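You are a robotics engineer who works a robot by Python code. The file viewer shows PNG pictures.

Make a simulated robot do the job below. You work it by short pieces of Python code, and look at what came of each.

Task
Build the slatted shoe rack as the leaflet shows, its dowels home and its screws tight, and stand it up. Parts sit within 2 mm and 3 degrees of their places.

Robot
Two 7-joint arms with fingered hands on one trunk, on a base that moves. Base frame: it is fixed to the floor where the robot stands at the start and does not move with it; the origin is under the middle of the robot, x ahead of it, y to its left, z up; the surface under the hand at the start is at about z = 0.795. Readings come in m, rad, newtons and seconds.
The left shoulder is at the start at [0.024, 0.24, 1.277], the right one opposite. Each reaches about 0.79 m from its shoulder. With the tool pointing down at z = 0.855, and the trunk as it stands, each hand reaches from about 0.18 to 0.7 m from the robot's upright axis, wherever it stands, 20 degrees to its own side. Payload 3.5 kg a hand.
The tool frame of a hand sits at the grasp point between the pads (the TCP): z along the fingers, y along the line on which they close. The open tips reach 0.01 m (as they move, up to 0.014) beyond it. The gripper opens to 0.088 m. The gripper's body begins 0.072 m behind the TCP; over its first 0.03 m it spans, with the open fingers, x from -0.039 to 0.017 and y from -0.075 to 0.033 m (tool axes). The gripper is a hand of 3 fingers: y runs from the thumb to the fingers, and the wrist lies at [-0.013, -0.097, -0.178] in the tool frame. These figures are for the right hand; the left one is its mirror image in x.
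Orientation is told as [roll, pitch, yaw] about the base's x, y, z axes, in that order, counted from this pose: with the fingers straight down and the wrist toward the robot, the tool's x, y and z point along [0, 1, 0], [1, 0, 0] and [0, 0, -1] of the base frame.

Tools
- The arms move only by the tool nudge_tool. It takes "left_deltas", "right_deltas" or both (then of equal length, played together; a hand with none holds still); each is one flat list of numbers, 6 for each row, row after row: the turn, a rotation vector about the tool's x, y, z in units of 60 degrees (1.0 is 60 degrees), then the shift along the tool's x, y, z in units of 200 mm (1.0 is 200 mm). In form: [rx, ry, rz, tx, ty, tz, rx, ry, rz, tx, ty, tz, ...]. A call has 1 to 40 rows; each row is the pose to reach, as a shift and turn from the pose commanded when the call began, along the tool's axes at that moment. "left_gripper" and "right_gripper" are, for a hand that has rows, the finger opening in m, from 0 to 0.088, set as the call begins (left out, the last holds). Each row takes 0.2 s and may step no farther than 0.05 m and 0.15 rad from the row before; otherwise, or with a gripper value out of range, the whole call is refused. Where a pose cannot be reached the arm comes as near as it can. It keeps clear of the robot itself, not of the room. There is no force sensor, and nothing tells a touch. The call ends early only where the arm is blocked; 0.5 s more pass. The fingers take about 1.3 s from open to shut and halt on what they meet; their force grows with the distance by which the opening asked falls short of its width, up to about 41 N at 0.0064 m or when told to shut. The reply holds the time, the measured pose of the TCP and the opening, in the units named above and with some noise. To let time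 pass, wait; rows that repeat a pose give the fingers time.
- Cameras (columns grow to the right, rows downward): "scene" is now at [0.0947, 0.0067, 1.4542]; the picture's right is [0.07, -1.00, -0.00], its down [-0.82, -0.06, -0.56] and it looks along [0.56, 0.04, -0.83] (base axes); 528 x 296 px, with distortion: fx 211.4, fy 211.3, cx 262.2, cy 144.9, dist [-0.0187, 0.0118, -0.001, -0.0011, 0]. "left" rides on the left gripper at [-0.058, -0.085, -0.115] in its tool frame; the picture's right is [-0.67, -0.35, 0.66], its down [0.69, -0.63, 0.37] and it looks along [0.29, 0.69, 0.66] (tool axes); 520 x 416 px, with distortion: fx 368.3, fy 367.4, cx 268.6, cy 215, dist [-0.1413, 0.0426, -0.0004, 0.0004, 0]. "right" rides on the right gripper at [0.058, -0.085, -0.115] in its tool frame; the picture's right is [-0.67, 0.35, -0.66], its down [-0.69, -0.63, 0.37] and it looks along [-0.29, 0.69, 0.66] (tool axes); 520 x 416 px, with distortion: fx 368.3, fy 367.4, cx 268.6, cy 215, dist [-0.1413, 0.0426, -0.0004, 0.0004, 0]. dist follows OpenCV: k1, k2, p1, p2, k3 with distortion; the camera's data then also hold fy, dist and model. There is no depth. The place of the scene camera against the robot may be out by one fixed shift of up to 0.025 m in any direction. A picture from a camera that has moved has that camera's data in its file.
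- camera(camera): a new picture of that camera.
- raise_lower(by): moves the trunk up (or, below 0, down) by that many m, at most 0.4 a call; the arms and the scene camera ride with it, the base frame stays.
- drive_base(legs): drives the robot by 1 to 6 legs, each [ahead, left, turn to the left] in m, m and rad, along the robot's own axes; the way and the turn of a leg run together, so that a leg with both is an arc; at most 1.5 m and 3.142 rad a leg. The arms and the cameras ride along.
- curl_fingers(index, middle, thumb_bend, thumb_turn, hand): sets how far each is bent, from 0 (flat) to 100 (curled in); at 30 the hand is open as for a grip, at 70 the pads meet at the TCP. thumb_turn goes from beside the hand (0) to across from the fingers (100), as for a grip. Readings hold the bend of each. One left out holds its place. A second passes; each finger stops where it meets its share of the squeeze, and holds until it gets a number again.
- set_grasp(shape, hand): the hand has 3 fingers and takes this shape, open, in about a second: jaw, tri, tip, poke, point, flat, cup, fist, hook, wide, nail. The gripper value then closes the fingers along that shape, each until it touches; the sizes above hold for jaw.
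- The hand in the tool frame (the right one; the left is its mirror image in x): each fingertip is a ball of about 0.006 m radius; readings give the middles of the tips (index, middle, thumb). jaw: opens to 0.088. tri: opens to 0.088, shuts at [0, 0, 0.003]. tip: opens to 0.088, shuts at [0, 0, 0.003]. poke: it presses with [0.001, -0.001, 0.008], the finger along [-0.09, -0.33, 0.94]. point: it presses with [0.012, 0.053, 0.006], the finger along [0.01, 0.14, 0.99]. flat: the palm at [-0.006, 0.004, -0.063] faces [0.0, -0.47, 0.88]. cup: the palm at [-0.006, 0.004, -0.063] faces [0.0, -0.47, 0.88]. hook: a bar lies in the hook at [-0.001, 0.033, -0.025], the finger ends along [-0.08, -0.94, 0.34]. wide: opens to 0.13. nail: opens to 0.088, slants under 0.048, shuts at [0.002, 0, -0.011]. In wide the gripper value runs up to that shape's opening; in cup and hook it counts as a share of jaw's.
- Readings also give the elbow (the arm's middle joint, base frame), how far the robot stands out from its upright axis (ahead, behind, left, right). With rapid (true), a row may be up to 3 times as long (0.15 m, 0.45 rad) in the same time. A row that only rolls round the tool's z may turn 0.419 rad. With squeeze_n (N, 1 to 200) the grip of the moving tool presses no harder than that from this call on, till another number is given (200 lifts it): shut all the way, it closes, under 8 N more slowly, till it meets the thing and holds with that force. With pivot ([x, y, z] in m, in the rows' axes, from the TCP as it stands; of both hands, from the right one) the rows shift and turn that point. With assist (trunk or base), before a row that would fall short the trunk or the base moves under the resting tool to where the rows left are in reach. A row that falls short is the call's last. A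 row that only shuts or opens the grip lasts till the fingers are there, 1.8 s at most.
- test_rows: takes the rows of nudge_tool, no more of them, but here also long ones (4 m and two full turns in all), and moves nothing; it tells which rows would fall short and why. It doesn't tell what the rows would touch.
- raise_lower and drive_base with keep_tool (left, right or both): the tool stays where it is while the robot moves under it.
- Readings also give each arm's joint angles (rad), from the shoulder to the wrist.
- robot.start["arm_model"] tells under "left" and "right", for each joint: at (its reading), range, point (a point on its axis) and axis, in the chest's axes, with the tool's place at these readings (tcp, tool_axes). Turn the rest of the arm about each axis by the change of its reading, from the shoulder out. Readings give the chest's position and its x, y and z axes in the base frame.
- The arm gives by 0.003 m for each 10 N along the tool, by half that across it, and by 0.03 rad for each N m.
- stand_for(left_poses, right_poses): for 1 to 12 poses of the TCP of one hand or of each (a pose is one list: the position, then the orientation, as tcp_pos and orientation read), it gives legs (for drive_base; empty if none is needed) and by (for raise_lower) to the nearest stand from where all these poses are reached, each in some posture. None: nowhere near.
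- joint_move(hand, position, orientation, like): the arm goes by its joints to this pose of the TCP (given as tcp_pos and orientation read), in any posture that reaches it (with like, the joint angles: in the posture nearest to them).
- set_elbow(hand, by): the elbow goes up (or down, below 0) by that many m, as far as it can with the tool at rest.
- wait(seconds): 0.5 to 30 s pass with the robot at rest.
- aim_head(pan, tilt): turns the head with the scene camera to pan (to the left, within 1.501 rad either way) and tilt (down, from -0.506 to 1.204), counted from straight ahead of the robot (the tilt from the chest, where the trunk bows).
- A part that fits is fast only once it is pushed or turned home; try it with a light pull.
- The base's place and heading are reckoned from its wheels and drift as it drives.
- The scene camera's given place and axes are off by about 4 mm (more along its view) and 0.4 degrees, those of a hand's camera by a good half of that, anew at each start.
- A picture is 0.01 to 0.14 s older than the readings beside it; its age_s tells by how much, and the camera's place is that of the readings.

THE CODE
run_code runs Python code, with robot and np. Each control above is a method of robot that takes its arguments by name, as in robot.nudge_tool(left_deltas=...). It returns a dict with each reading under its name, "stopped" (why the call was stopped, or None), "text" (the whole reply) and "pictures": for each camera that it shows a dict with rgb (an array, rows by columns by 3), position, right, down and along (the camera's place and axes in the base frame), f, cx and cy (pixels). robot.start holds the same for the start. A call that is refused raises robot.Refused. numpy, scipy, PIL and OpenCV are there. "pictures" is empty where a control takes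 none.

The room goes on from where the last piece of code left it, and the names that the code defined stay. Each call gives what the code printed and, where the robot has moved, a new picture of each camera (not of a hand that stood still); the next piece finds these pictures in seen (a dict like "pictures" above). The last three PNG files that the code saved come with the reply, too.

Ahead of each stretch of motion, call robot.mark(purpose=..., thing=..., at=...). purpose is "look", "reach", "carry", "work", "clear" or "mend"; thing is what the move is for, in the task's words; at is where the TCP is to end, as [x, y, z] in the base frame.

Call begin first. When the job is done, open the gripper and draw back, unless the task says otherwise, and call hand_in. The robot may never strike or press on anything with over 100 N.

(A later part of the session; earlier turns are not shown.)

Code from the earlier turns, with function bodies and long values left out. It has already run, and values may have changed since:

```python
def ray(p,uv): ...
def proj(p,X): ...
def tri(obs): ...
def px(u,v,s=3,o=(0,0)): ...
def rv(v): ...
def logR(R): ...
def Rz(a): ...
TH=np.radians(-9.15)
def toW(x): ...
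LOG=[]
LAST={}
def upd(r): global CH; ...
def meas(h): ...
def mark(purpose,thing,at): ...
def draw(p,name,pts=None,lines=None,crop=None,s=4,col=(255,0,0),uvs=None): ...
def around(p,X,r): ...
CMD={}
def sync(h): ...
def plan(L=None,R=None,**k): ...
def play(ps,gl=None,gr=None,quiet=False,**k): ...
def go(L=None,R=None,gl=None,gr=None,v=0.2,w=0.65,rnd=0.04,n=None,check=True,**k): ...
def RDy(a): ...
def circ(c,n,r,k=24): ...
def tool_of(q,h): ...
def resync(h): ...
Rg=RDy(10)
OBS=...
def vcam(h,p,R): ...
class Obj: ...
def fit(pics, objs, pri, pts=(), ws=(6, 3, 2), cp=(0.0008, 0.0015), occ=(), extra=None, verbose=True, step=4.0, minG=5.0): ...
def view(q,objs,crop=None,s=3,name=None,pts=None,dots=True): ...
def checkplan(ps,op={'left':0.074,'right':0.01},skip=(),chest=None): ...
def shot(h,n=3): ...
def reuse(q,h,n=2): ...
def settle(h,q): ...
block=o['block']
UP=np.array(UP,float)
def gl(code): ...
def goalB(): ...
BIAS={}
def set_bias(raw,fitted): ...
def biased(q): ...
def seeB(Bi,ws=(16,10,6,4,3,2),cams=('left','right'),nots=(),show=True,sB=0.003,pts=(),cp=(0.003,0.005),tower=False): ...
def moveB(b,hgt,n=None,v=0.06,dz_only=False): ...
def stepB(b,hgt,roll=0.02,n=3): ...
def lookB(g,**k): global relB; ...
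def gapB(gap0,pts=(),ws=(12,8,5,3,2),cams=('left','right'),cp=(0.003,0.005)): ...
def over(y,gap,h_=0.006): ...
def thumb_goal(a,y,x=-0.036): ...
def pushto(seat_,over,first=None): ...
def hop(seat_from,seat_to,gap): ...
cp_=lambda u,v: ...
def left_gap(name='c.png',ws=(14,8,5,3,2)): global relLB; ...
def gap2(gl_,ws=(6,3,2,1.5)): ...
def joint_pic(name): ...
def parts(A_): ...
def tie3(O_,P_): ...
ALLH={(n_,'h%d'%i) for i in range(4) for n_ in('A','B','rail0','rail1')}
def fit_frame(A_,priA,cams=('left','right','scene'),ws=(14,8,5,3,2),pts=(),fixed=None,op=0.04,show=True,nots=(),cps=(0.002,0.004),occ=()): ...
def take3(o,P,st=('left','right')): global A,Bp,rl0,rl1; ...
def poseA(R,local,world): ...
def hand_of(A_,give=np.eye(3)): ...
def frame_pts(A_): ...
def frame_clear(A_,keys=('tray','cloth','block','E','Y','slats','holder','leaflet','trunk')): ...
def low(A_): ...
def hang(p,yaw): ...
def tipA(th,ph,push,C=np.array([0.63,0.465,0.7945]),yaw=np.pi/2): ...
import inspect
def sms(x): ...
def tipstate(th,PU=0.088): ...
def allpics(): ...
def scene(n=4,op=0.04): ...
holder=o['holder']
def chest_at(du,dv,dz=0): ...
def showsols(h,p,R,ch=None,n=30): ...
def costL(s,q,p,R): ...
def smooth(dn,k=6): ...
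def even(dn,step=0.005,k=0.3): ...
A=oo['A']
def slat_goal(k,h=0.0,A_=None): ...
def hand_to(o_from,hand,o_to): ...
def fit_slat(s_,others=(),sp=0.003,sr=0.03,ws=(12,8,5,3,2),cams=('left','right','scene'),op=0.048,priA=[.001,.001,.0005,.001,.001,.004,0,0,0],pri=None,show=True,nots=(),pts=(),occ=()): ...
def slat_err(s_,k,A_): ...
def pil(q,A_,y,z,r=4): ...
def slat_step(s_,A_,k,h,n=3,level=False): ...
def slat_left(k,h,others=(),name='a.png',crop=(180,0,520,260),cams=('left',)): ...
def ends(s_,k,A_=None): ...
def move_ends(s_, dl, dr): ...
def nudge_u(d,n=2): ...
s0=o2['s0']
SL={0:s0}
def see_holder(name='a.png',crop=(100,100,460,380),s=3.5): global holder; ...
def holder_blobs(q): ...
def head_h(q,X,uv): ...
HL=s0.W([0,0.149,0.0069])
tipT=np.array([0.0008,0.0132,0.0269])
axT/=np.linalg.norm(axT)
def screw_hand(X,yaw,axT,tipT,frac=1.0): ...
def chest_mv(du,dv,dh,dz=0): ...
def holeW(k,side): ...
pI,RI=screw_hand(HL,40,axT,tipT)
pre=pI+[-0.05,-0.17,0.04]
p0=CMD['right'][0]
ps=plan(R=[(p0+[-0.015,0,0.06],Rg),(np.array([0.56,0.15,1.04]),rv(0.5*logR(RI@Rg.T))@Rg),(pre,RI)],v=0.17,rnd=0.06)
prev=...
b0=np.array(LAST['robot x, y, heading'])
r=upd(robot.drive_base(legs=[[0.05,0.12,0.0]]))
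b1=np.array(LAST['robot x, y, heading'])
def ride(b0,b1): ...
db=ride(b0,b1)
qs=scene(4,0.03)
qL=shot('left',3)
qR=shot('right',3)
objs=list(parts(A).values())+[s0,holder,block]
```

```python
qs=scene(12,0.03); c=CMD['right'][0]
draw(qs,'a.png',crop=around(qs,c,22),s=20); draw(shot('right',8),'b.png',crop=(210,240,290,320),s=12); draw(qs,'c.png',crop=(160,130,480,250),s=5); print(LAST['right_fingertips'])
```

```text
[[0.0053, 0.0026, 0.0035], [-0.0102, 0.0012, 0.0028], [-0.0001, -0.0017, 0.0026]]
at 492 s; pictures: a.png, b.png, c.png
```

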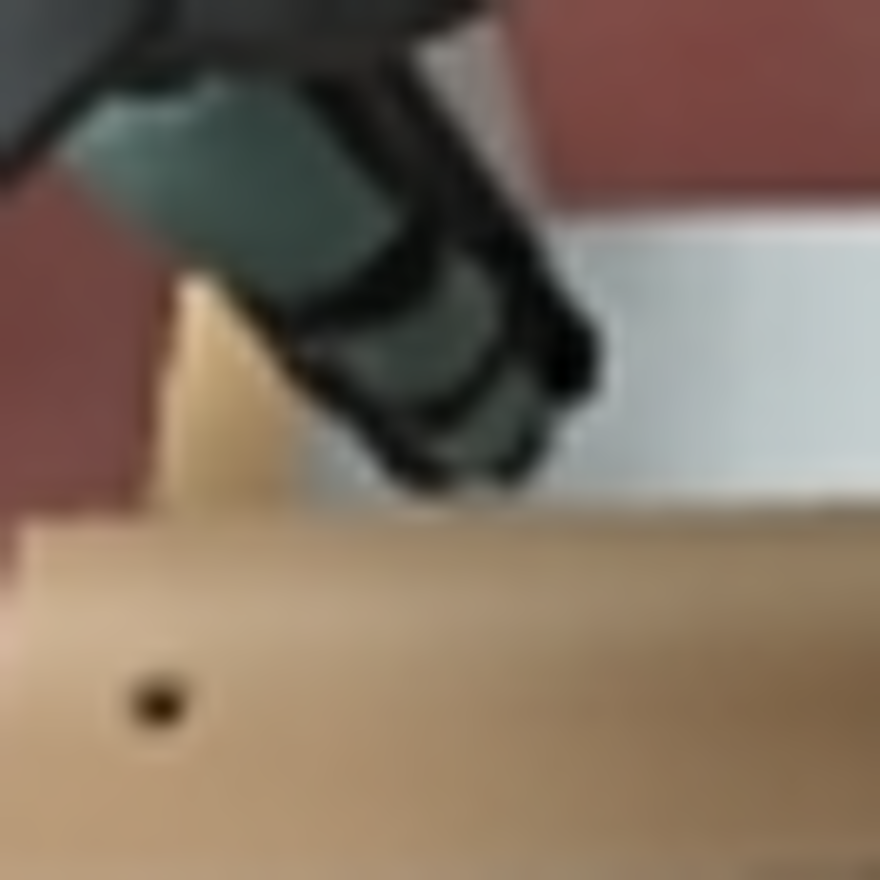

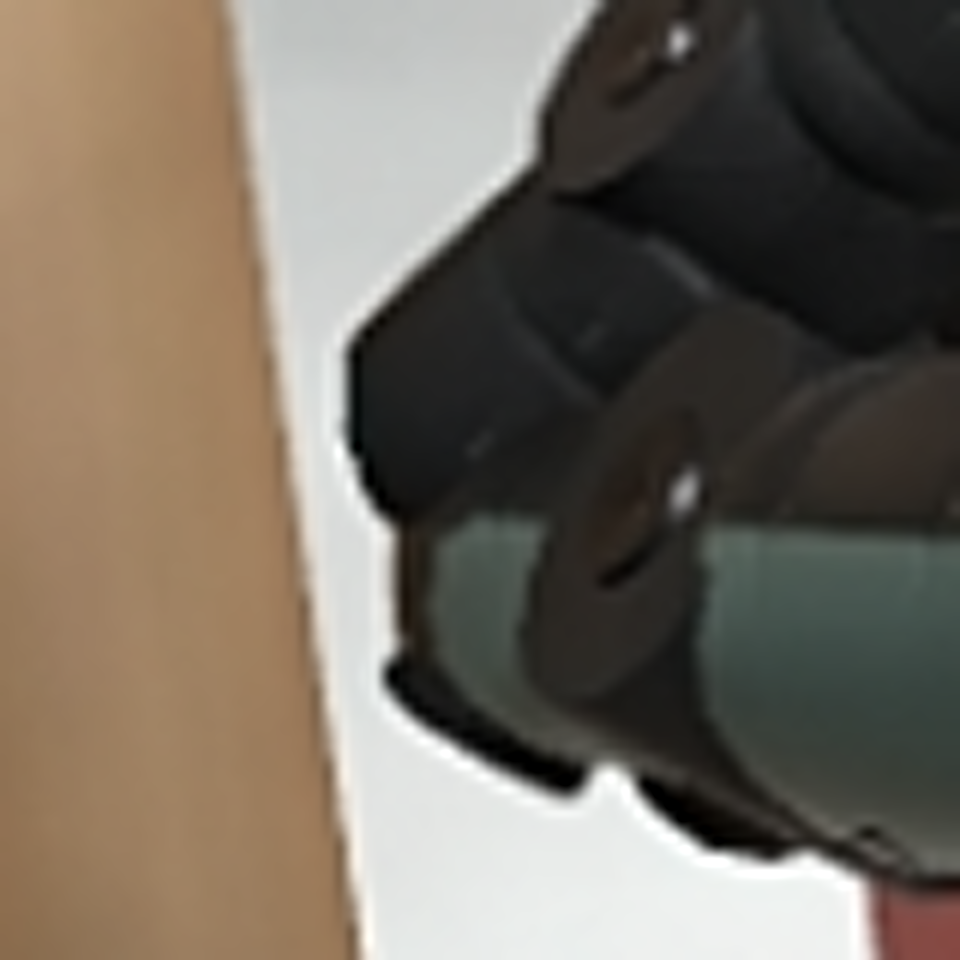

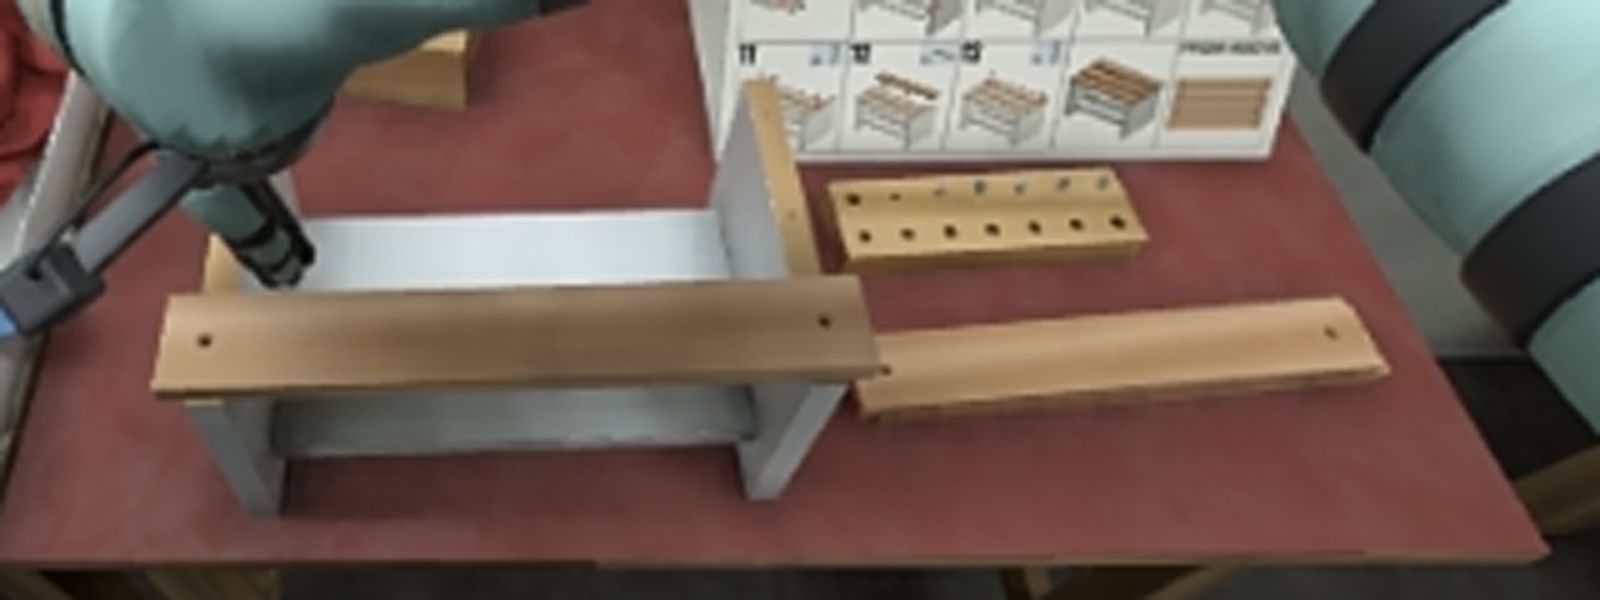

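```python
def fit_static(cams=('left','right','scene'),extra=(),op=0.02,ws=(10,6,4,2.5,1.5),free=None,nots=()):
    qs=[]
    for c in cams:
        q=scene(4,op) if c=='scene' else shot(c,3)
        if c!='scene': q['cp']=(0.003,0.005)
        q['not']=ALLH|set(nots); qs.append(q)
    o,P=fit(qs,list(parts(A).values())+list(SL.values())+list(extra),free or {},ws=ws,minG=3,verbose=False)
    for q,k in zip(qs,P):
        if q['cam']!='scene': settle(q['cam'],k)
    return o,P
o,P=fit_static(cams=('left','right'))
TW2=(np.array([0.53,0.655,1.02]),RDy(-84)); hov=(pI+[0,0,0.014],RI)
vc=vcam('left',*TW2); print(proj(vc,[HL,HL+[0,0,0.04]]).round())
ps=plan(L=[TW2],R=[(hov[0]+[0,-0.005,0.012],RI),hov],v=0.1); checkplan(ps,op={'left':0.07,'right':0.0})
play(ps)
o,P=fit_static(cams=('left','right'))
draw(P[0],'a.png',crop=around(P[0],HL+[0,0,0.025],55),s=9,pts=[HL]); draw(P[1],'b.png',crop=(180,230,300,350),s=8,pts=[HL])
```

```text
left true-cmd mm [ 0.9 -3.8 -0.1] mrad [-13.8  -4.7  -1.6]
right true-cmd mm [ 4.4 -0.8  1.2] mrad [-6.7  4.8 -6. ]
[[339.  76.]
 [304.  36.]]
left ik err 0.0002 max dq [0.02 0.01 0.   0.07 0.04 0.04 0.03] end [ 0.56  1.22 -0.58  1.87  2.19 -1.39 -0.53] [(93, 'tr'), (93, 'tr'), (94, 'tr'), (89, 'ot'), (68, 'ot'), (55, 'ot'), (51, 'ot')]
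right ik err 0.0002 max dq [0.01 0.05 0.01 0.05 0.02 0.01 0.01] end [ 1.58  0.17 -1.45  1.68  1.65 -1.63  1.64] [(42, 'tr'), (41, 'tr'), (39, 'tr'), (36, 'tr'), (34, 'tr'), (33, 'tr'), (31, 's0')]
every row is in reach
left n 7 at [0.5292 0.6556 1.0218] err mm [-0.8  0.6  1.8] rot [-0.009 -0.008 -0.003] grip 0.0712 q [ 0.54  1.23 -0.56  1.88  2.2  -1.38 -0.55]
right n 7 at [0.4547 0.5213 1.0254] err mm [ 0.3 -1.6  2. ] rot [-0.004  0.007 -0.001] grip 0.0 q [ 1.59  0.17 -1.45  1.67  1.67 -1.62  1.63]
["left joints allow a turn about the tool's z of: [3.84, -2.269]", "right joints allow a turn about the tool's z of: [0.873, -2.094]"]
left true-cmd mm [-2.4 -2.3  1.1] mrad [-10.4  -7.4  -3.7]
right true-cmd mm [-0.6 -2.2  0.8] mrad [-5.4  7.3 -4.9]
at 494 s; pictures: scene, right, left, a.png, b.png
```

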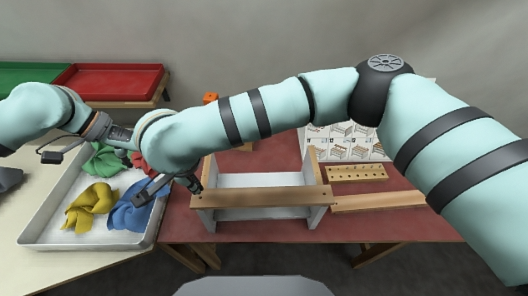

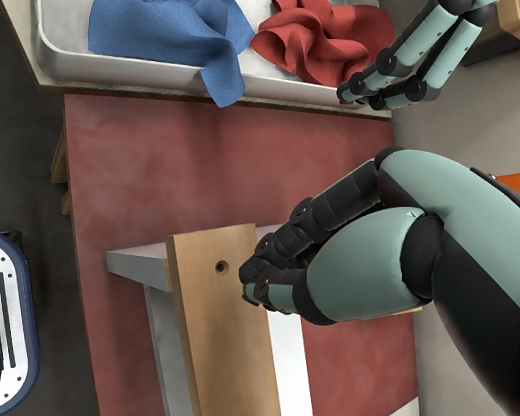

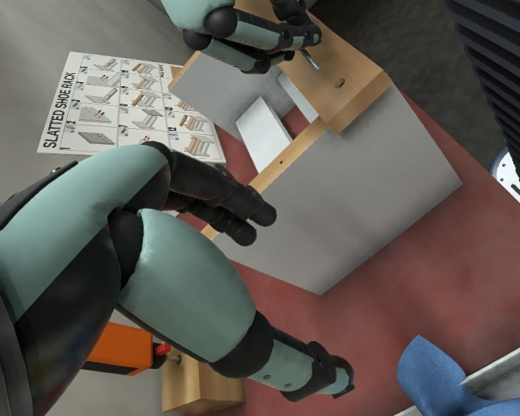

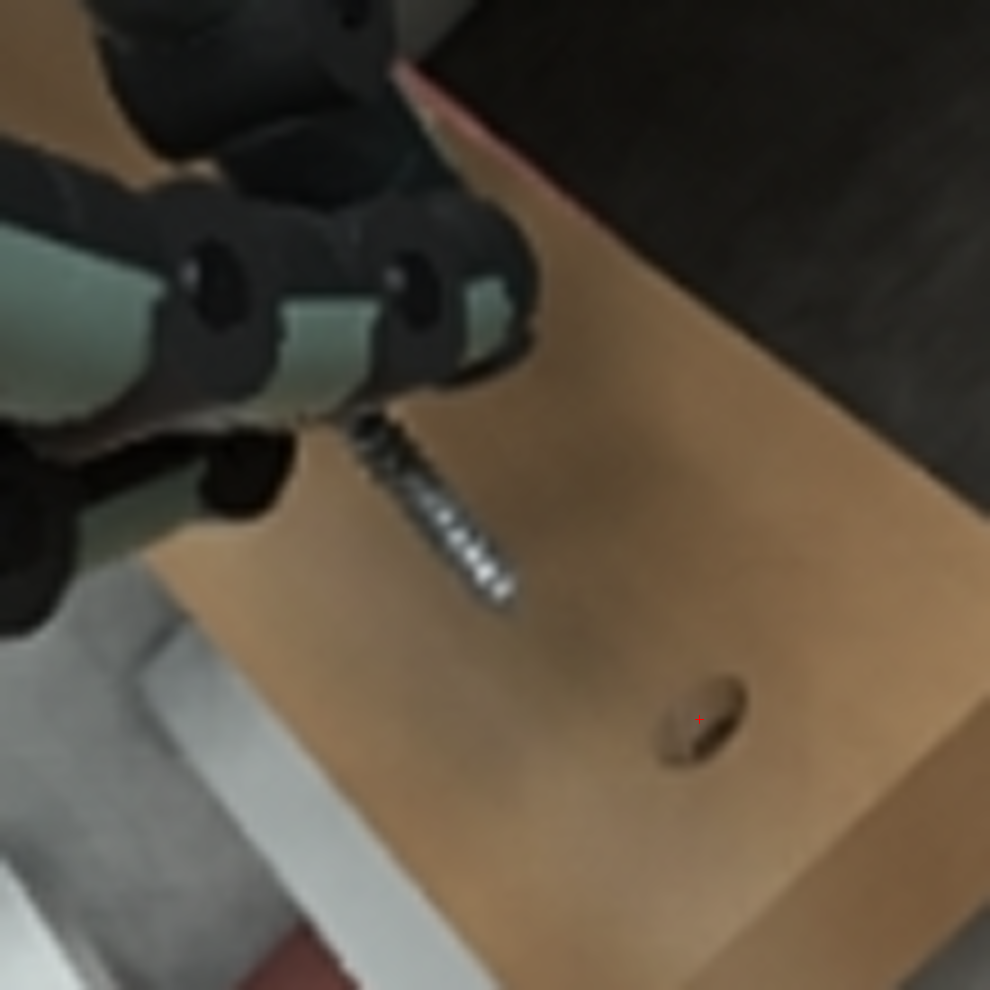

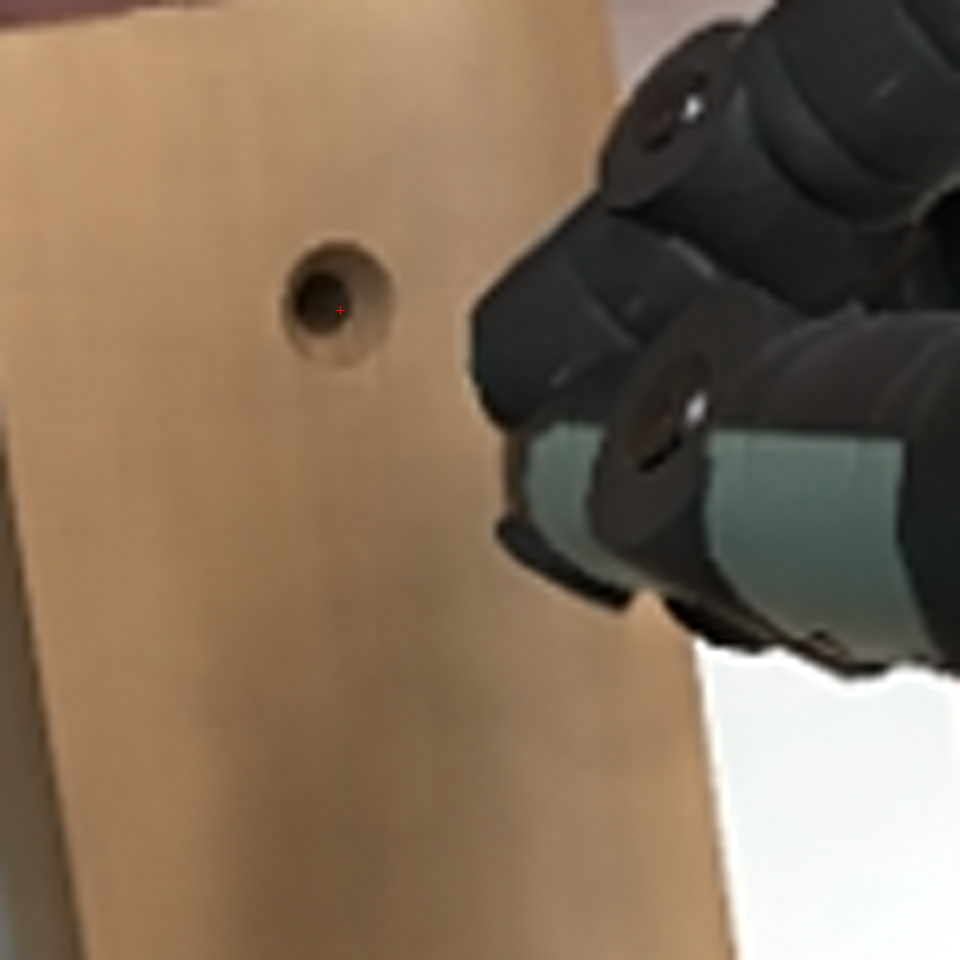

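```python
cr=around(P[0],HL+[0,0,0.025],55); cr=[int(max(0,c_)) for c_ in cr]; print(cr)
tR=tool_of(P[1],'right')
for uv in((513,614),(365,425)):
    d=ray(P[0],px(*uv,s=9,o=cr[:2]))[0]; print(uv)
    for t in np.arange(0.225,0.27,0.005):
        X=P[0]['position']+t*d; L_=(X-tR[0])@tR[1]; print('  ',(L_*1e3).round(1),round(np.linalg.norm(L_-[-0.0024,0.003,-0.002])*1e3,1),((X-HL)*1e3).round(1),proj(P[1],X)[0].round())
qs=scene(12,0.03); draw(qs,'a.png',crop=around(qs,HL+[0,0,0.02],18),s=24,pts=[HL])
```

```text
[262, 3, 372, 113]
(513, 614)
   [12.7 24.7  3.8] 27.1 [ 4.4 20.2 31.3] [257. 227.]
   [ 9.8 23.2  7.6] 25.5 [ 4.5 16.  28.5] [255. 236.]
   [ 6.9 21.7 11.4] 24.8 [ 4.5 11.8 25.8] [253. 245.]
   [ 4.  20.2 15.1] 25.1 [ 4.6  7.6 23. ] [251. 254.]
   [ 1.1 18.7 18.9] 26.4 [ 4.6  3.5 20.3] [249. 262.]
   [-1.8 17.2 22.7] 28.5 [ 4.7 -0.7 17.6] [247. 270.]
   [-4.7 15.7 26.5] 31.3 [ 4.7 -4.9 14.8] [245. 278.]
   [-7.6 14.3 30.3] 34.6 [ 4.8 -9.1 12.1] [244. 286.]
   [-10.5  12.8  34.1] 38.3 [  4.8 -13.3   9.4] [242. 294.]
   [-13.4  11.3  37.9] 42.2 [  4.8 -17.5   6.6] [240. 301.]
(365, 425)
   [ 6.3 14.8 -5.7] 15.1 [ 3.2 12.4 44.1] [273. 245.]
   [ 3.3 13.1 -2.1] 11.6 [ 3.2  8.  41.6] [271. 255.]
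   [ 0.2 11.4  1.5] 9.5 [ 3.2  3.7 39.2] [269. 264.]
   [-2.8  9.7  5.1] 9.8 [ 3.2 -0.7 36.7] [267. 274.]
   [-5.9  8.   8.7] 12.3 [ 3.2 -5.  34.3] [265. 283.]
   [-8.9  6.3 12.2] 16.0 [ 3.3 -9.4 31.8] [263. 292.]
   [-11.9   4.6  15.8] 20.3 [  3.3 -13.8  29.4] [261. 300.]
   [-15.    2.8  19.4] 24.8 [  3.3 -18.1  26.9] [259. 309.]
   [-18.    1.1  23. ] 29.5 [  3.3 -22.5  24.5] [257. 317.]
   [-21.1  -0.6  26.6] 34.3 [  3.3 -26.8  22. ] [256. 325.]
at 494 s; pictures: a.png
```

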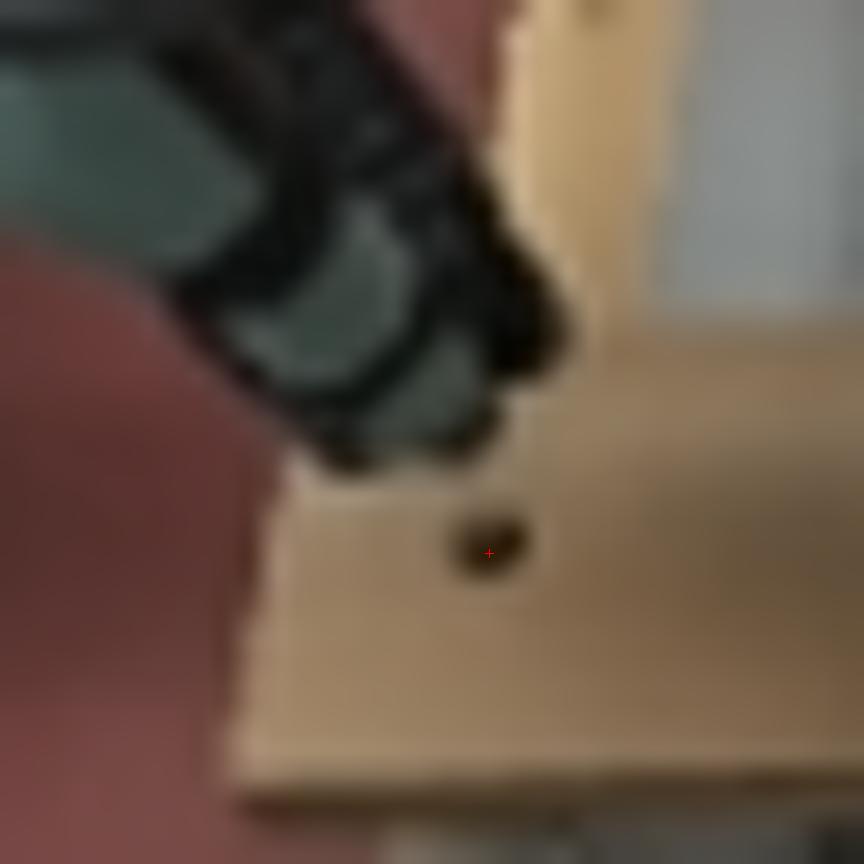

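```python
def tip_from(qL,qR,uv,x=-0.0012):
    tR=tool_of(qR,'right'); d=ray(qL,uv)[0]; o_=(qL['position']-tR[0])@tR[1]; dd=d@tR[1]; t=(x-o_[0])/dd[0]; return qL['position']+t*d,o_+t*dd
def local_hole(q,X,rad=0.0042):
    # true place of the countersink as this camera sees it (on the slat's top plane)
    k=Obj('h',X-[0,0,0.001],np.eye(3),[0.03,0.03,0.002],[([0,0,0],[0,0,1],rad)],kind='holes'); qq=dict(q); qq['cp']=(1e-7,1e-7); qq['not']=set()
    o_,_=fit([qq],[k],{'h':[.002,.002,0,0,0,0,0,0,0]},ws=(3,2,1.5),minG=2,verbose=False); return o_['h'].p+[0,0,0.001]
print((local_hole(P[0],HL)-HL)*1e3,(local_hole(P[1],HL)-HL)*1e3)
tip,tl=tip_from(P[0],P[1],px(513,614,s=9,o=cr[:2])); print((tip-HL)*1e3,tl*1e3)
p0,R0=CMD['right']; d=HL-tip
go(R=[(p0+[d[0],d[1],-0.008],R0),(p0+d+[0,0,0.0025],R0)],v=0.04,rnd=0.005)
def see_screw(X,r=40,s=12,h=0.012,cams=('left','right')):
    global cr,crR
    o,P=fit_static(cams=cams,ws=(6,4,2.5,1.5))
    cr=[int(max(0,c_)) for c_ in around(P[0],X+[0,0,h],r)]; draw(P[0],'a.png',crop=cr,s=s,pts=[X,X+[0,0,0.01],X+[0,0,0.02]])
    if len(P)>1: crR=[int(max(0,c_)) for c_ in around(P[1],X+[0,0,h],r)]; draw(P[1],'b.png',crop=crR,s=s,pts=[X,X+[0,0,0.01],X+[0,0,0.02]])
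    return P
P=see_screw(HL)
```

```text
[0.1779 0.0638 0.    ] [-0.0867  0.2527  0.    ]
[ 4.6596  0.1461 18.1383] [-1.2    17.5563 21.9344]
right n 5 at [0.4499 0.5212 1.0082] err mm [ 0.8  0.5 -0.3] rot [-0.004  0.007 -0.001] grip 0.0 q [ 1.56  0.15 -1.48  1.67  1.62 -1.61  1.64]
["right joints allow a turn about the tool's z of: [0.873, -2.094]"]
left true-cmd mm [ 0.2  0.4 -0. ] mrad [-11.8  -6.   -3.5]
right true-cmd mm [ 0.5 -0.  -0.7] mrad [-5.6  7.6 -3.9]
at 496 s; pictures: scene, right, a.png, b.png
```

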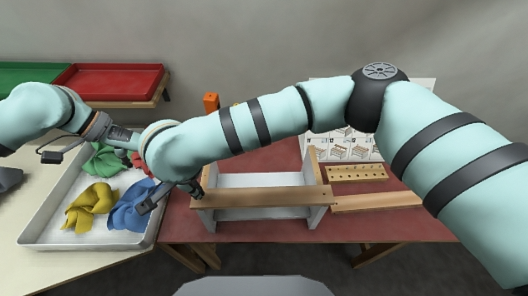

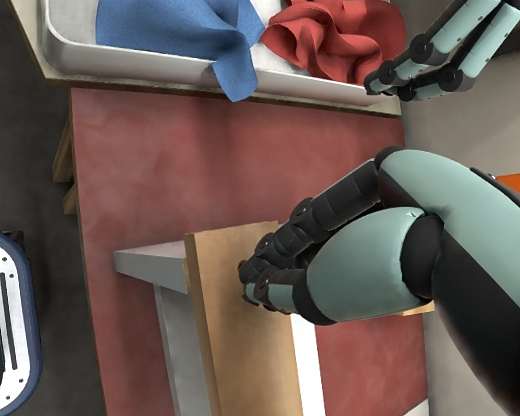

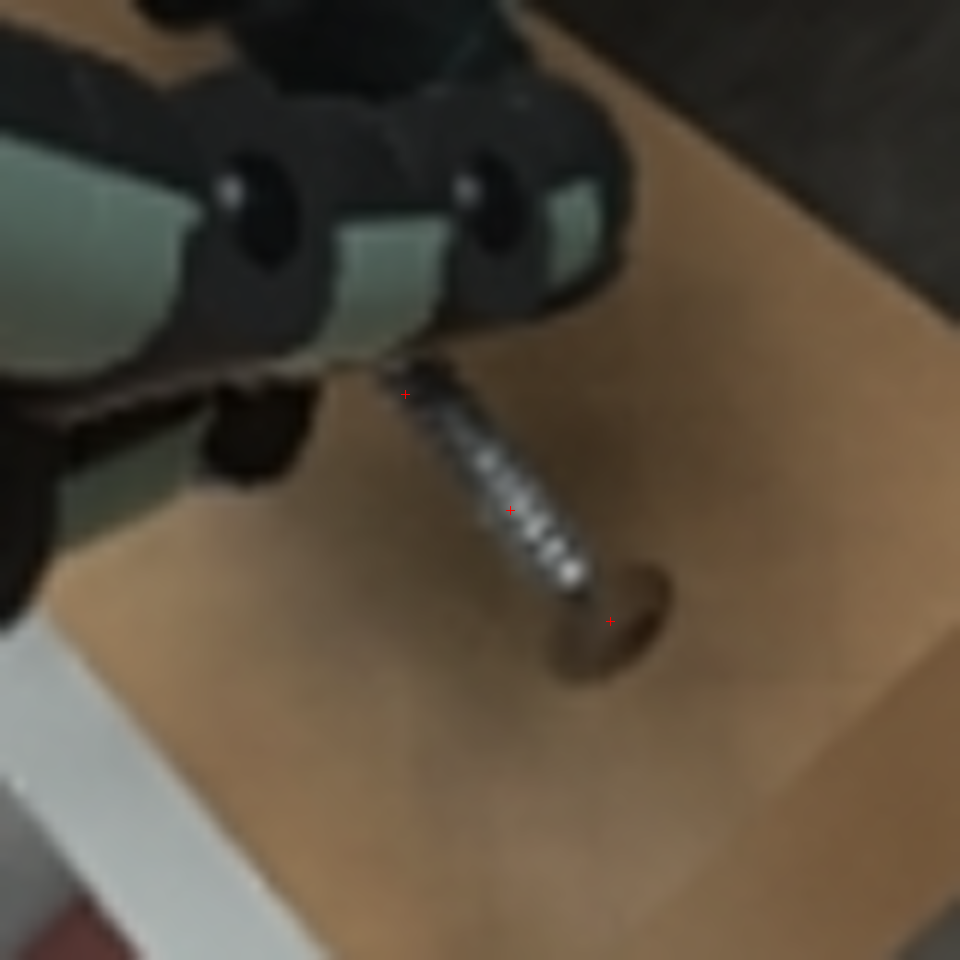

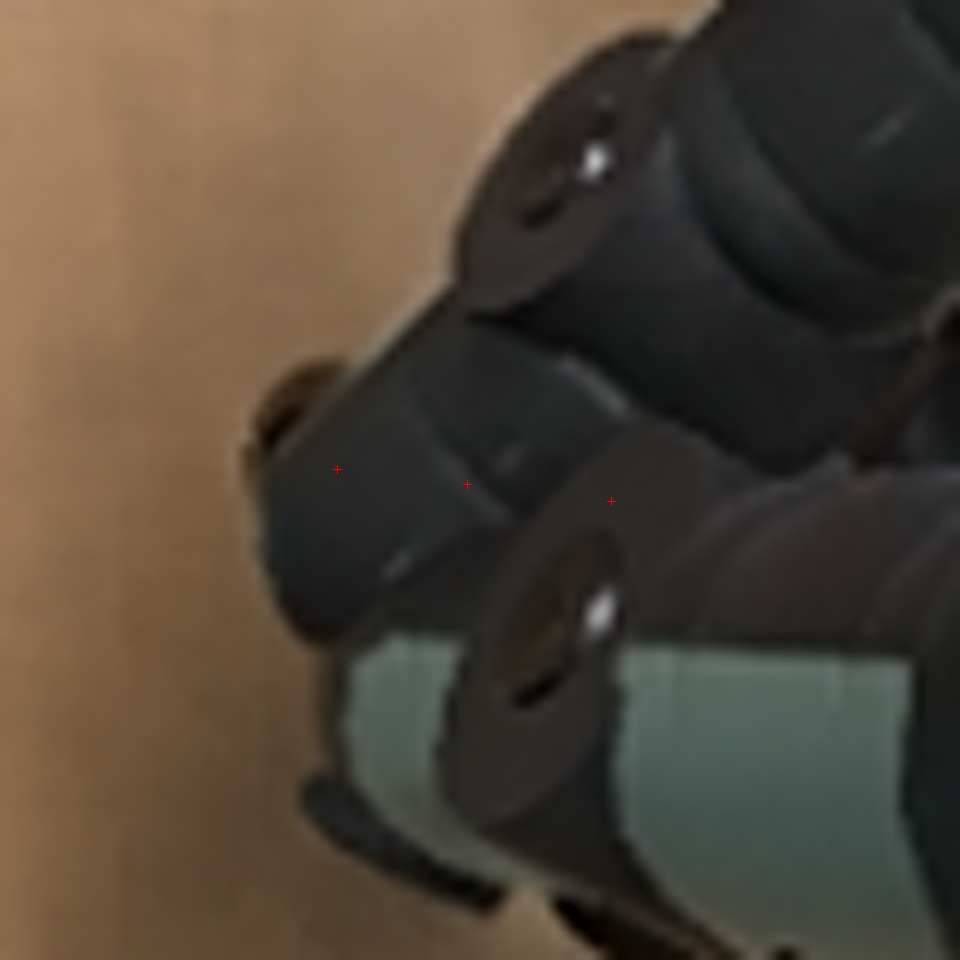

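```python
p0,R0=CMD['right']
go(R=[(p0+[0,0,-0.008],R0)],v=0.025)
P=see_screw(HL,cams=('left',))
o1,P1=fit_slat(s0,others=[],ws=(5,3,2,1.5),show=False,cams=('left','scene'),priA=[0]*9,pri=[.002,.002,.0003,.001,.001,.01,0,0,0],op=0.0); slat_err(o1['s0'],0,A)
```

```text
right n 5 at [0.449  0.5214 1.0006] err mm [-0.7  0.8  0.7] rot [-0.004  0.007 -0.001] grip 0.0 q [ 1.55  0.14 -1.49  1.67  1.6  -1.6   1.64]
["right joints allow a turn about the tool's z of: [0.873, -2.094]"]
left true-cmd mm [ 0.  -0.1  0. ] mrad [-11.6  -5.8  -3.4]
A moved [0. 0. 0.] [0. 0. 0.] {'left': array([ 1.6, -1.6, -0.7]), 'scene': array([-1.2, -0.3, -0.2])}
left hole [-0.63  0.97  0.5 ] right hole [-0.05  0.99  0.31] rot [0.6 1.3 2. ]
at 497 s; pictures: scene, right, a.png
```

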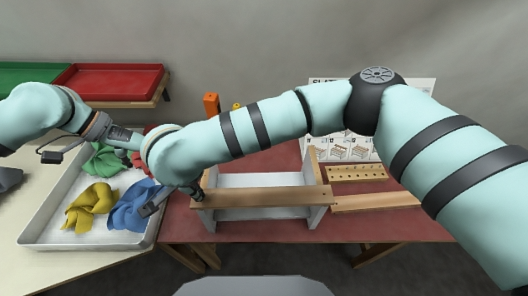

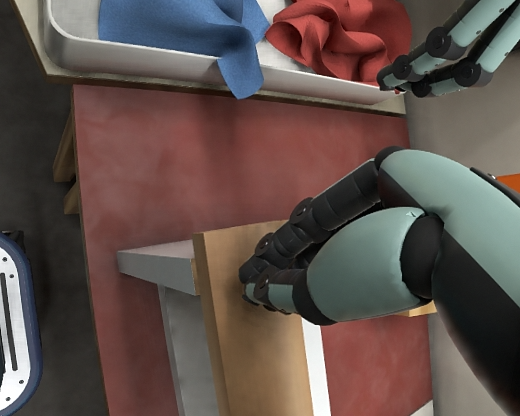

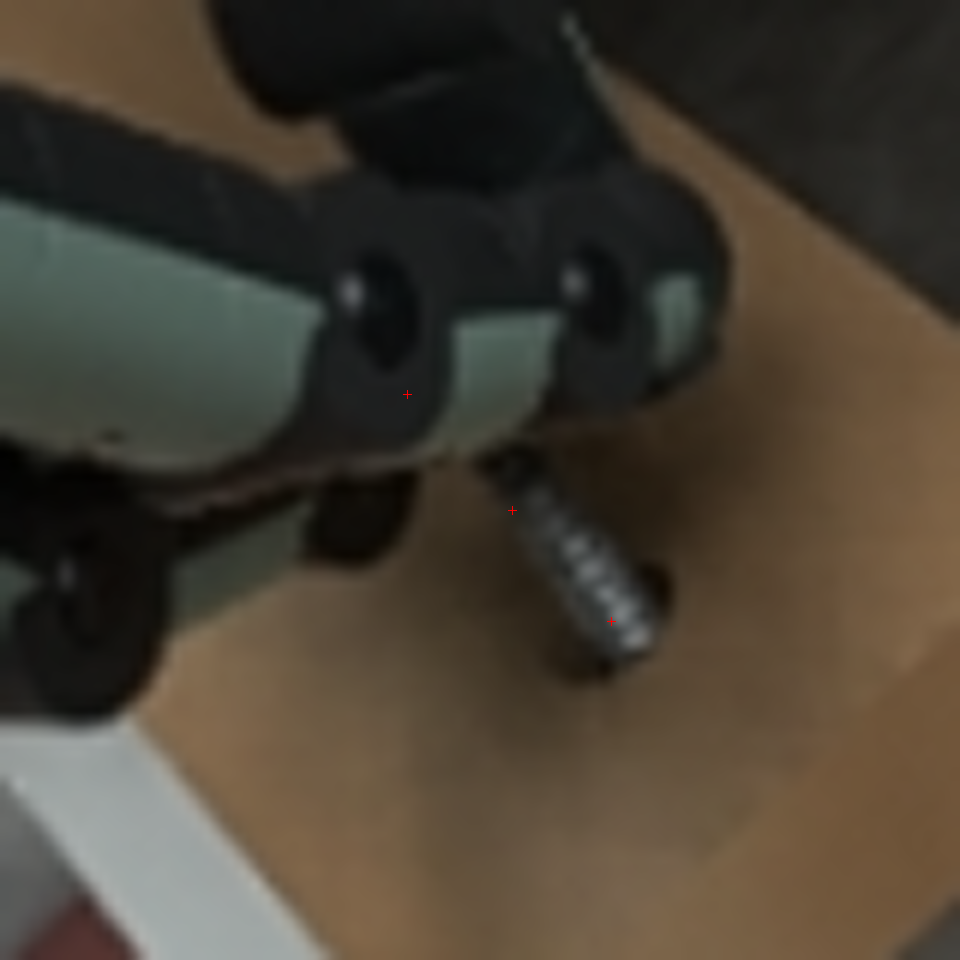

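```python
def bright(q,g=0.5):
    k=dict(q); k['rgb']=(255*(q['rgb']/255.)**g).astype(np.uint8); return k
q=reuse(P[0],'left',16); tR=CMD['right']
L_=[tR[0]+tR[1]@np.array(x) for x in([-0.0025,0.0064,-0.0045],[-0.0025,0.0047,-0.0092])]
draw(bright(q),'a.png',crop=(280,15,360,95),s=13,lines=[circ(x,UP,0.004) for x in L_])
q=shot('right',12); qt=vcam('right',np.zeros(3),np.eye(3)); qt['rgb']=q['rgb']
draw(bright(qt),'b.png',crop=(230,230,320,320),s=11,lines=[circ(np.array(x),axT,0.004) for x in([-0.0025,0.0064,-0.0045],[-0.0025,0.0047,-0.0092])])
```

```text
at 497 s; pictures: a.png, b.png
```

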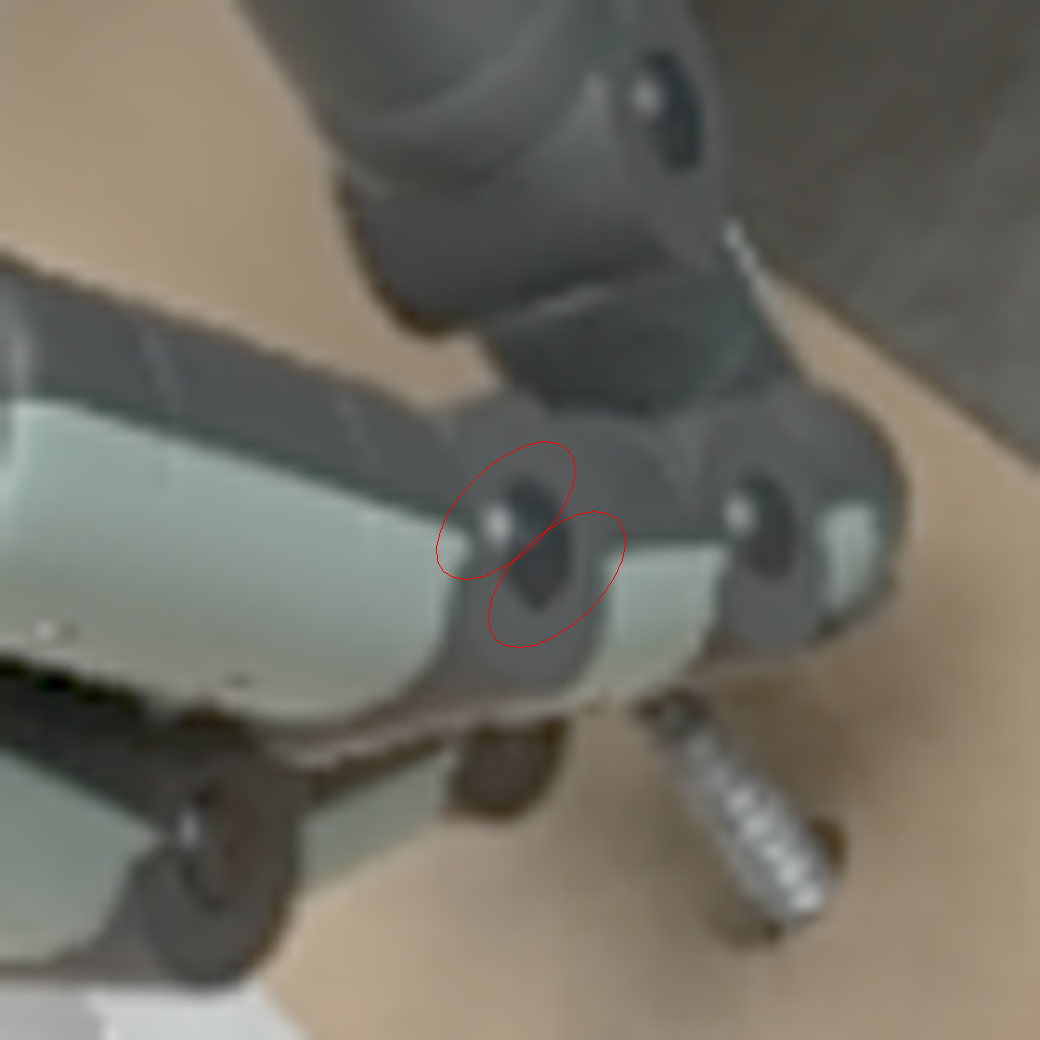

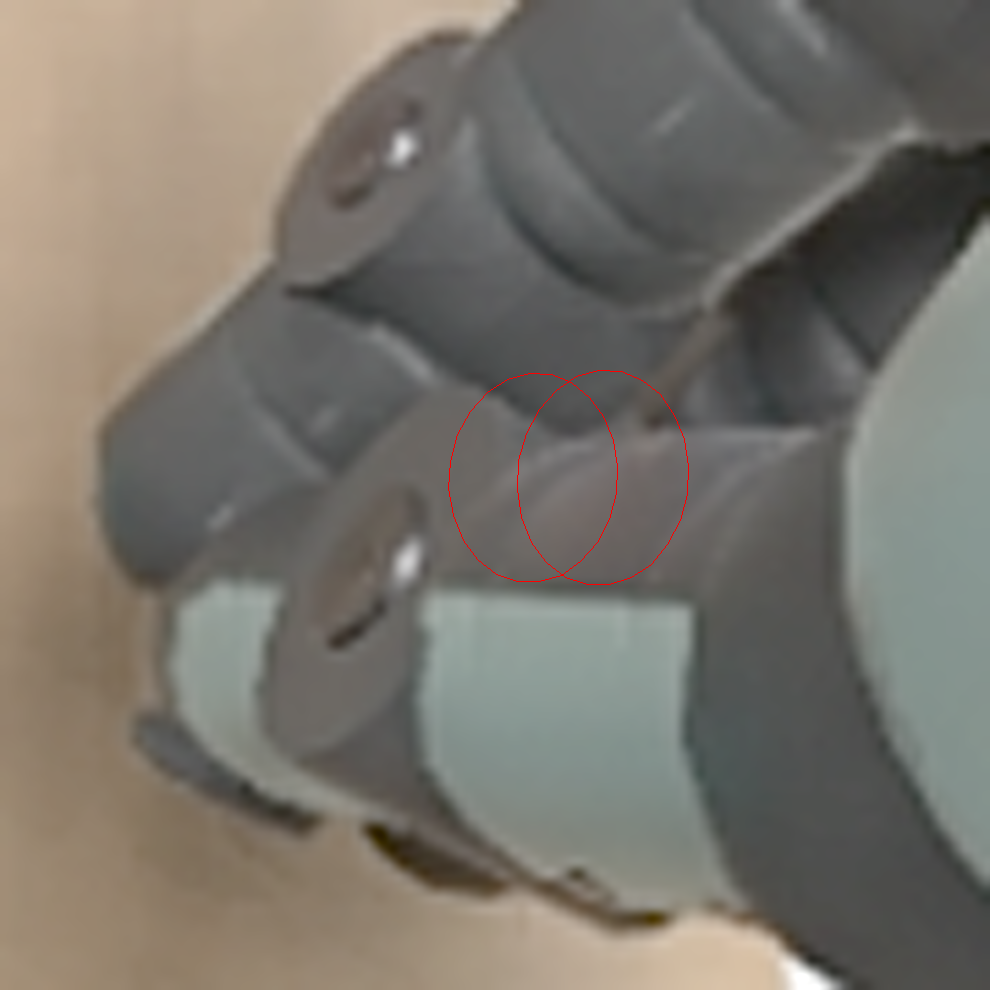

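```python
p0,R0=CMD['right']; print((p0-HL)*1e3)
go(R=[(p0+[0.0011,0,-0.003],R0),(p0+[0.0012,0,-0.0095],R0)],v=0.025,rnd=0.002)
q1=shot('left',3)
mark('clear','screw',p0+[0,0,0.03])
r=play({'right':[CMD['right']]},gr=0.02); print(r['right_fingertips'])
P=see_screw(HL); draw(bright(q1,0.7),'c.png',crop=cr,s=12)
```

```text
[-8.8488 -2.9289 20.1784]
right n 5 at [0.4508 0.5215 0.9908] err mm [-0.1  0.9  0.4] rot [-0.004  0.007 -0.001] grip 0.0 q [ 1.53  0.14 -1.5   1.66  1.58 -1.59  1.64]
["right joints allow a turn about the tool's z of: [0.873, -1.92]"]
right n 1 at [0.4501 0.5203 0.9926] err mm [-0.8 -0.3  2.2] rot [-0.002  0.008  0.001] grip 0.0202 q [ 1.53  0.14 -1.5   1.66  1.58 -1.59  1.63]
["right joints allow a turn about the tool's z of: [0.873, -1.92]"]
[[0.0057, 0.0134, 0.0023], [-0.0104, 0.0154, 0.0029], [-0.0001, -0.0168, 0.0025]]
left true-cmd mm [-0.7 -0.2  0.6] mrad [-10.6  -6.   -3.1]
right true-cmd mm [-3.  -2.   1.3] mrad [ 3.7 -0.7 -0.4]
at 499 s; pictures: scene, right, a.png, b.png, c.png
```

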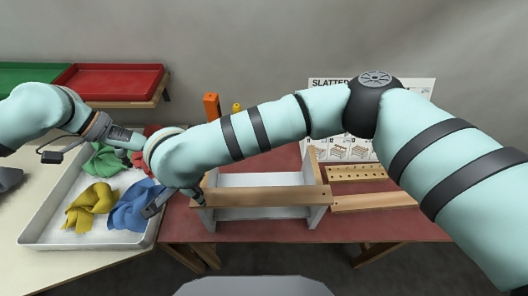

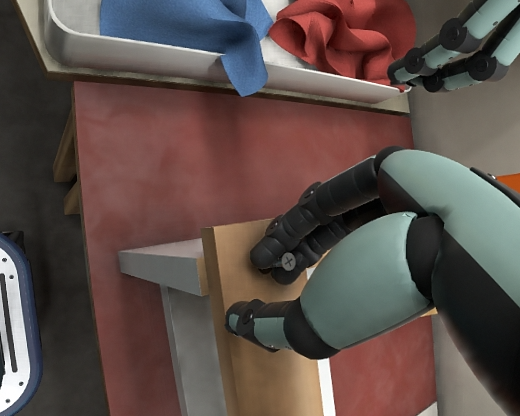

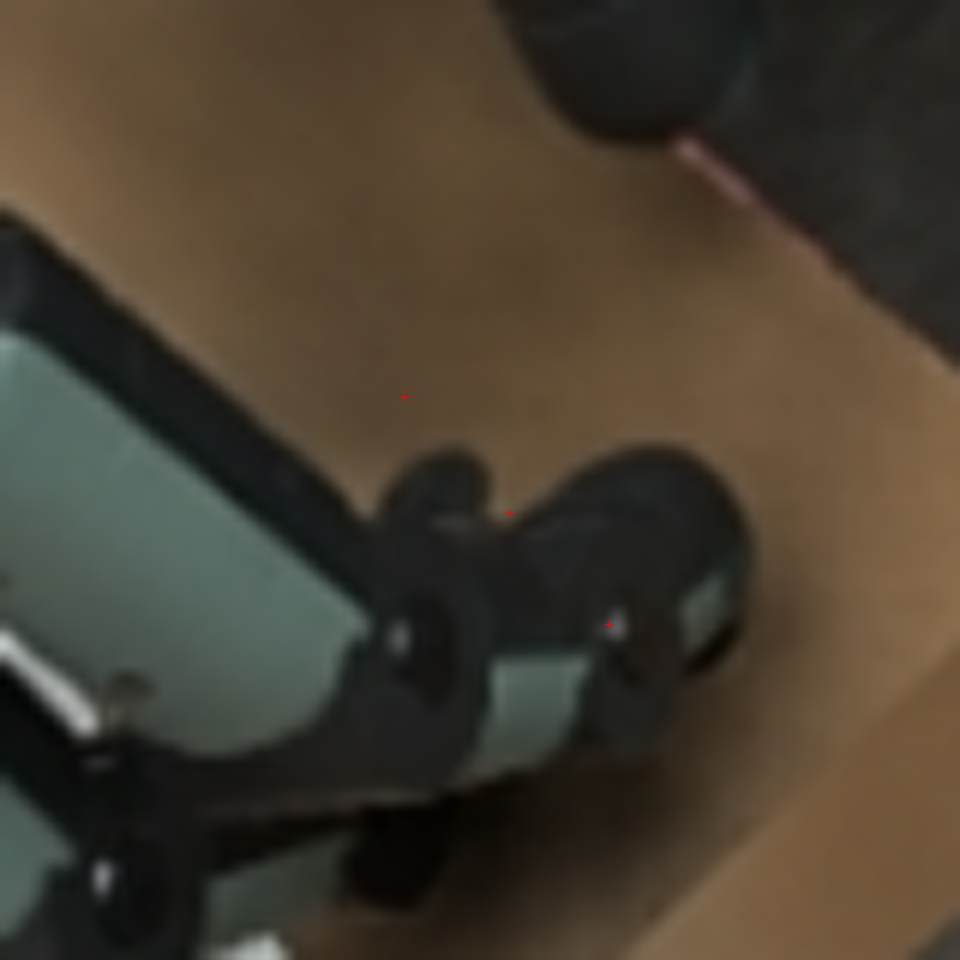

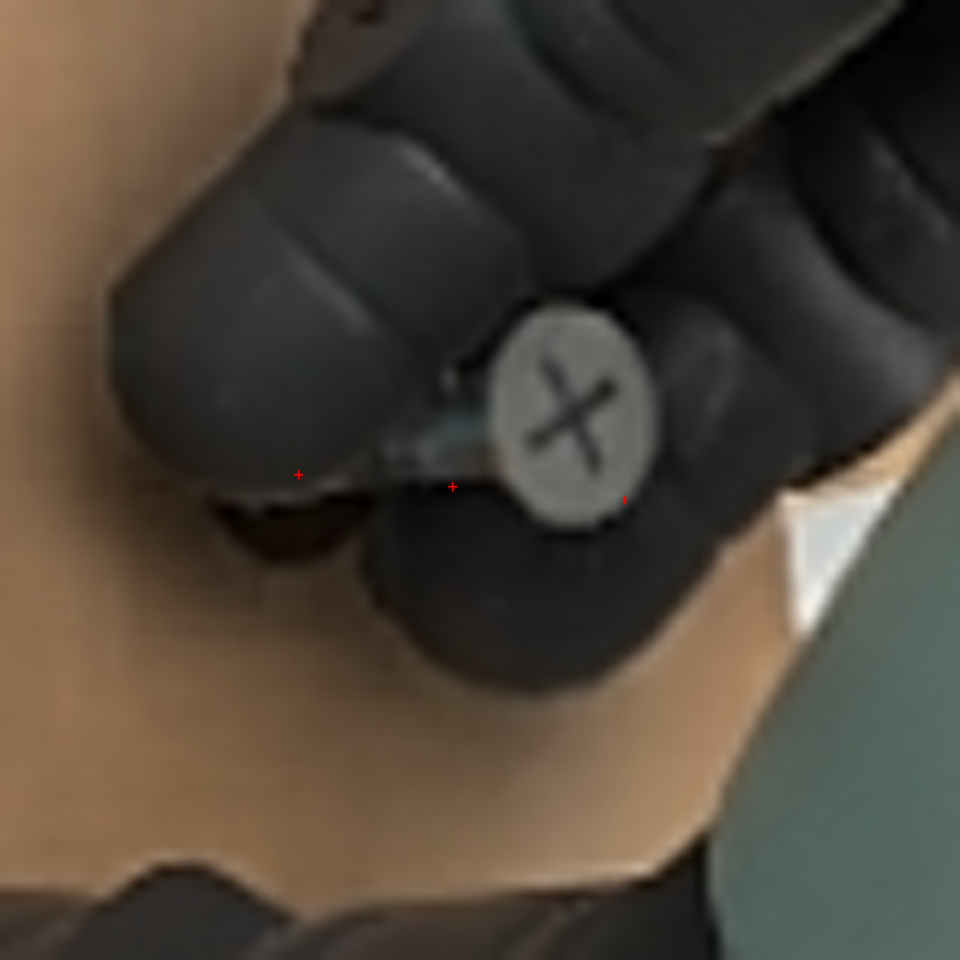

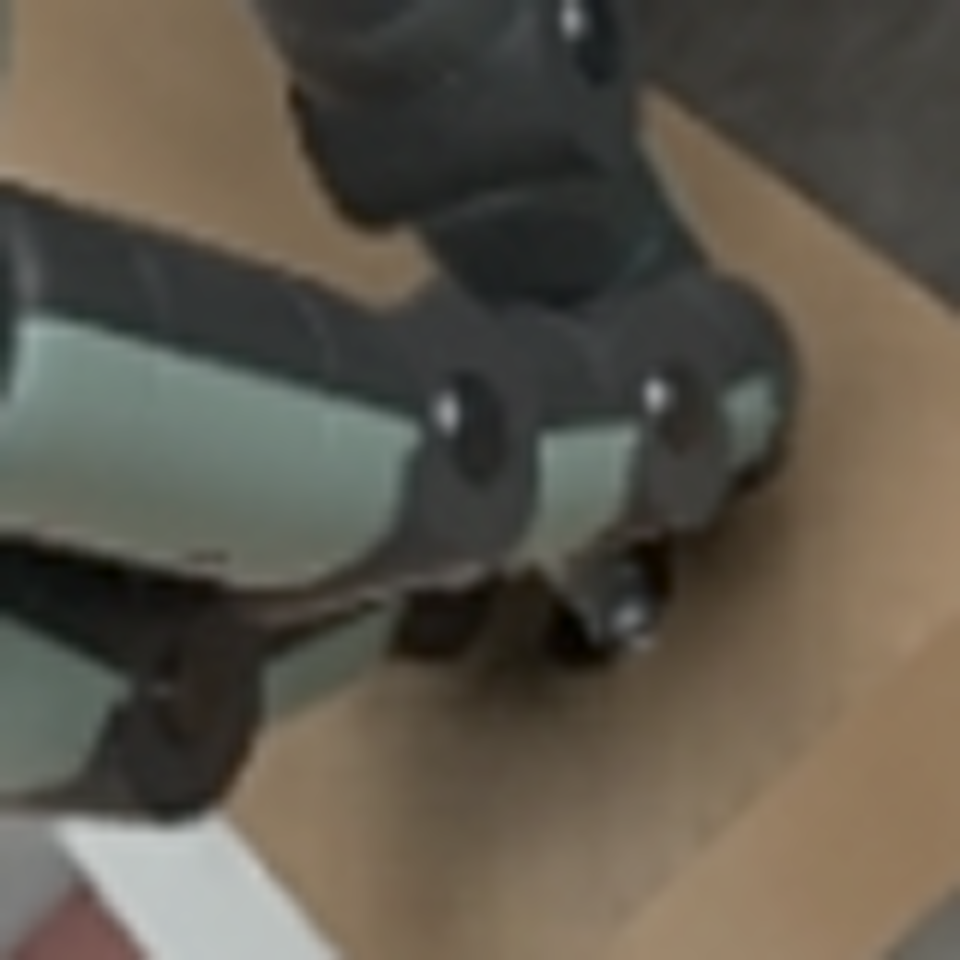

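```python
o1,P1=fit_slat(s0,others=[],ws=(10,7,5,3,2,1.5),show=True,cams=('left','right','scene'),priA=[0]*9,pri=[.004,.004,.0005,.002,.002,.02,0,0,0],op=0.02); slat_err(o1['s0'],0,A)
hd=tri([(P1[0],px(440,490,s=12,o=cr[:2])),(P1[1],px(573,415,s=12,o=crR[:2]))]); print(hd)
H1=o1['s0'].W([0,0.149,0.0069]); print(head_h(P1[1],H1,px(573,415,s=12,o=crR[:2]))*1e3)
```

```text
A moved [0. 0. 0.] [0. 0. 0.] {'left': array([ 1.4, -1.8, -0.5]), 'right': array([-1.6,  0.4, -2.1]), 'scene': array([-2.2, -2.5, -1.3])}
left hole [ 0.86  0.84 -0.27] right hole [-0.21  0.82 -0.01] rot [-0.9  1.1 -3.6]
(array([0.4604, 0.5268, 0.9958]), [0.0001, 0.0001])
[ 0.5426  2.6546 17.0094]
at 499 s; pictures: a.png, b.png, c.png
```

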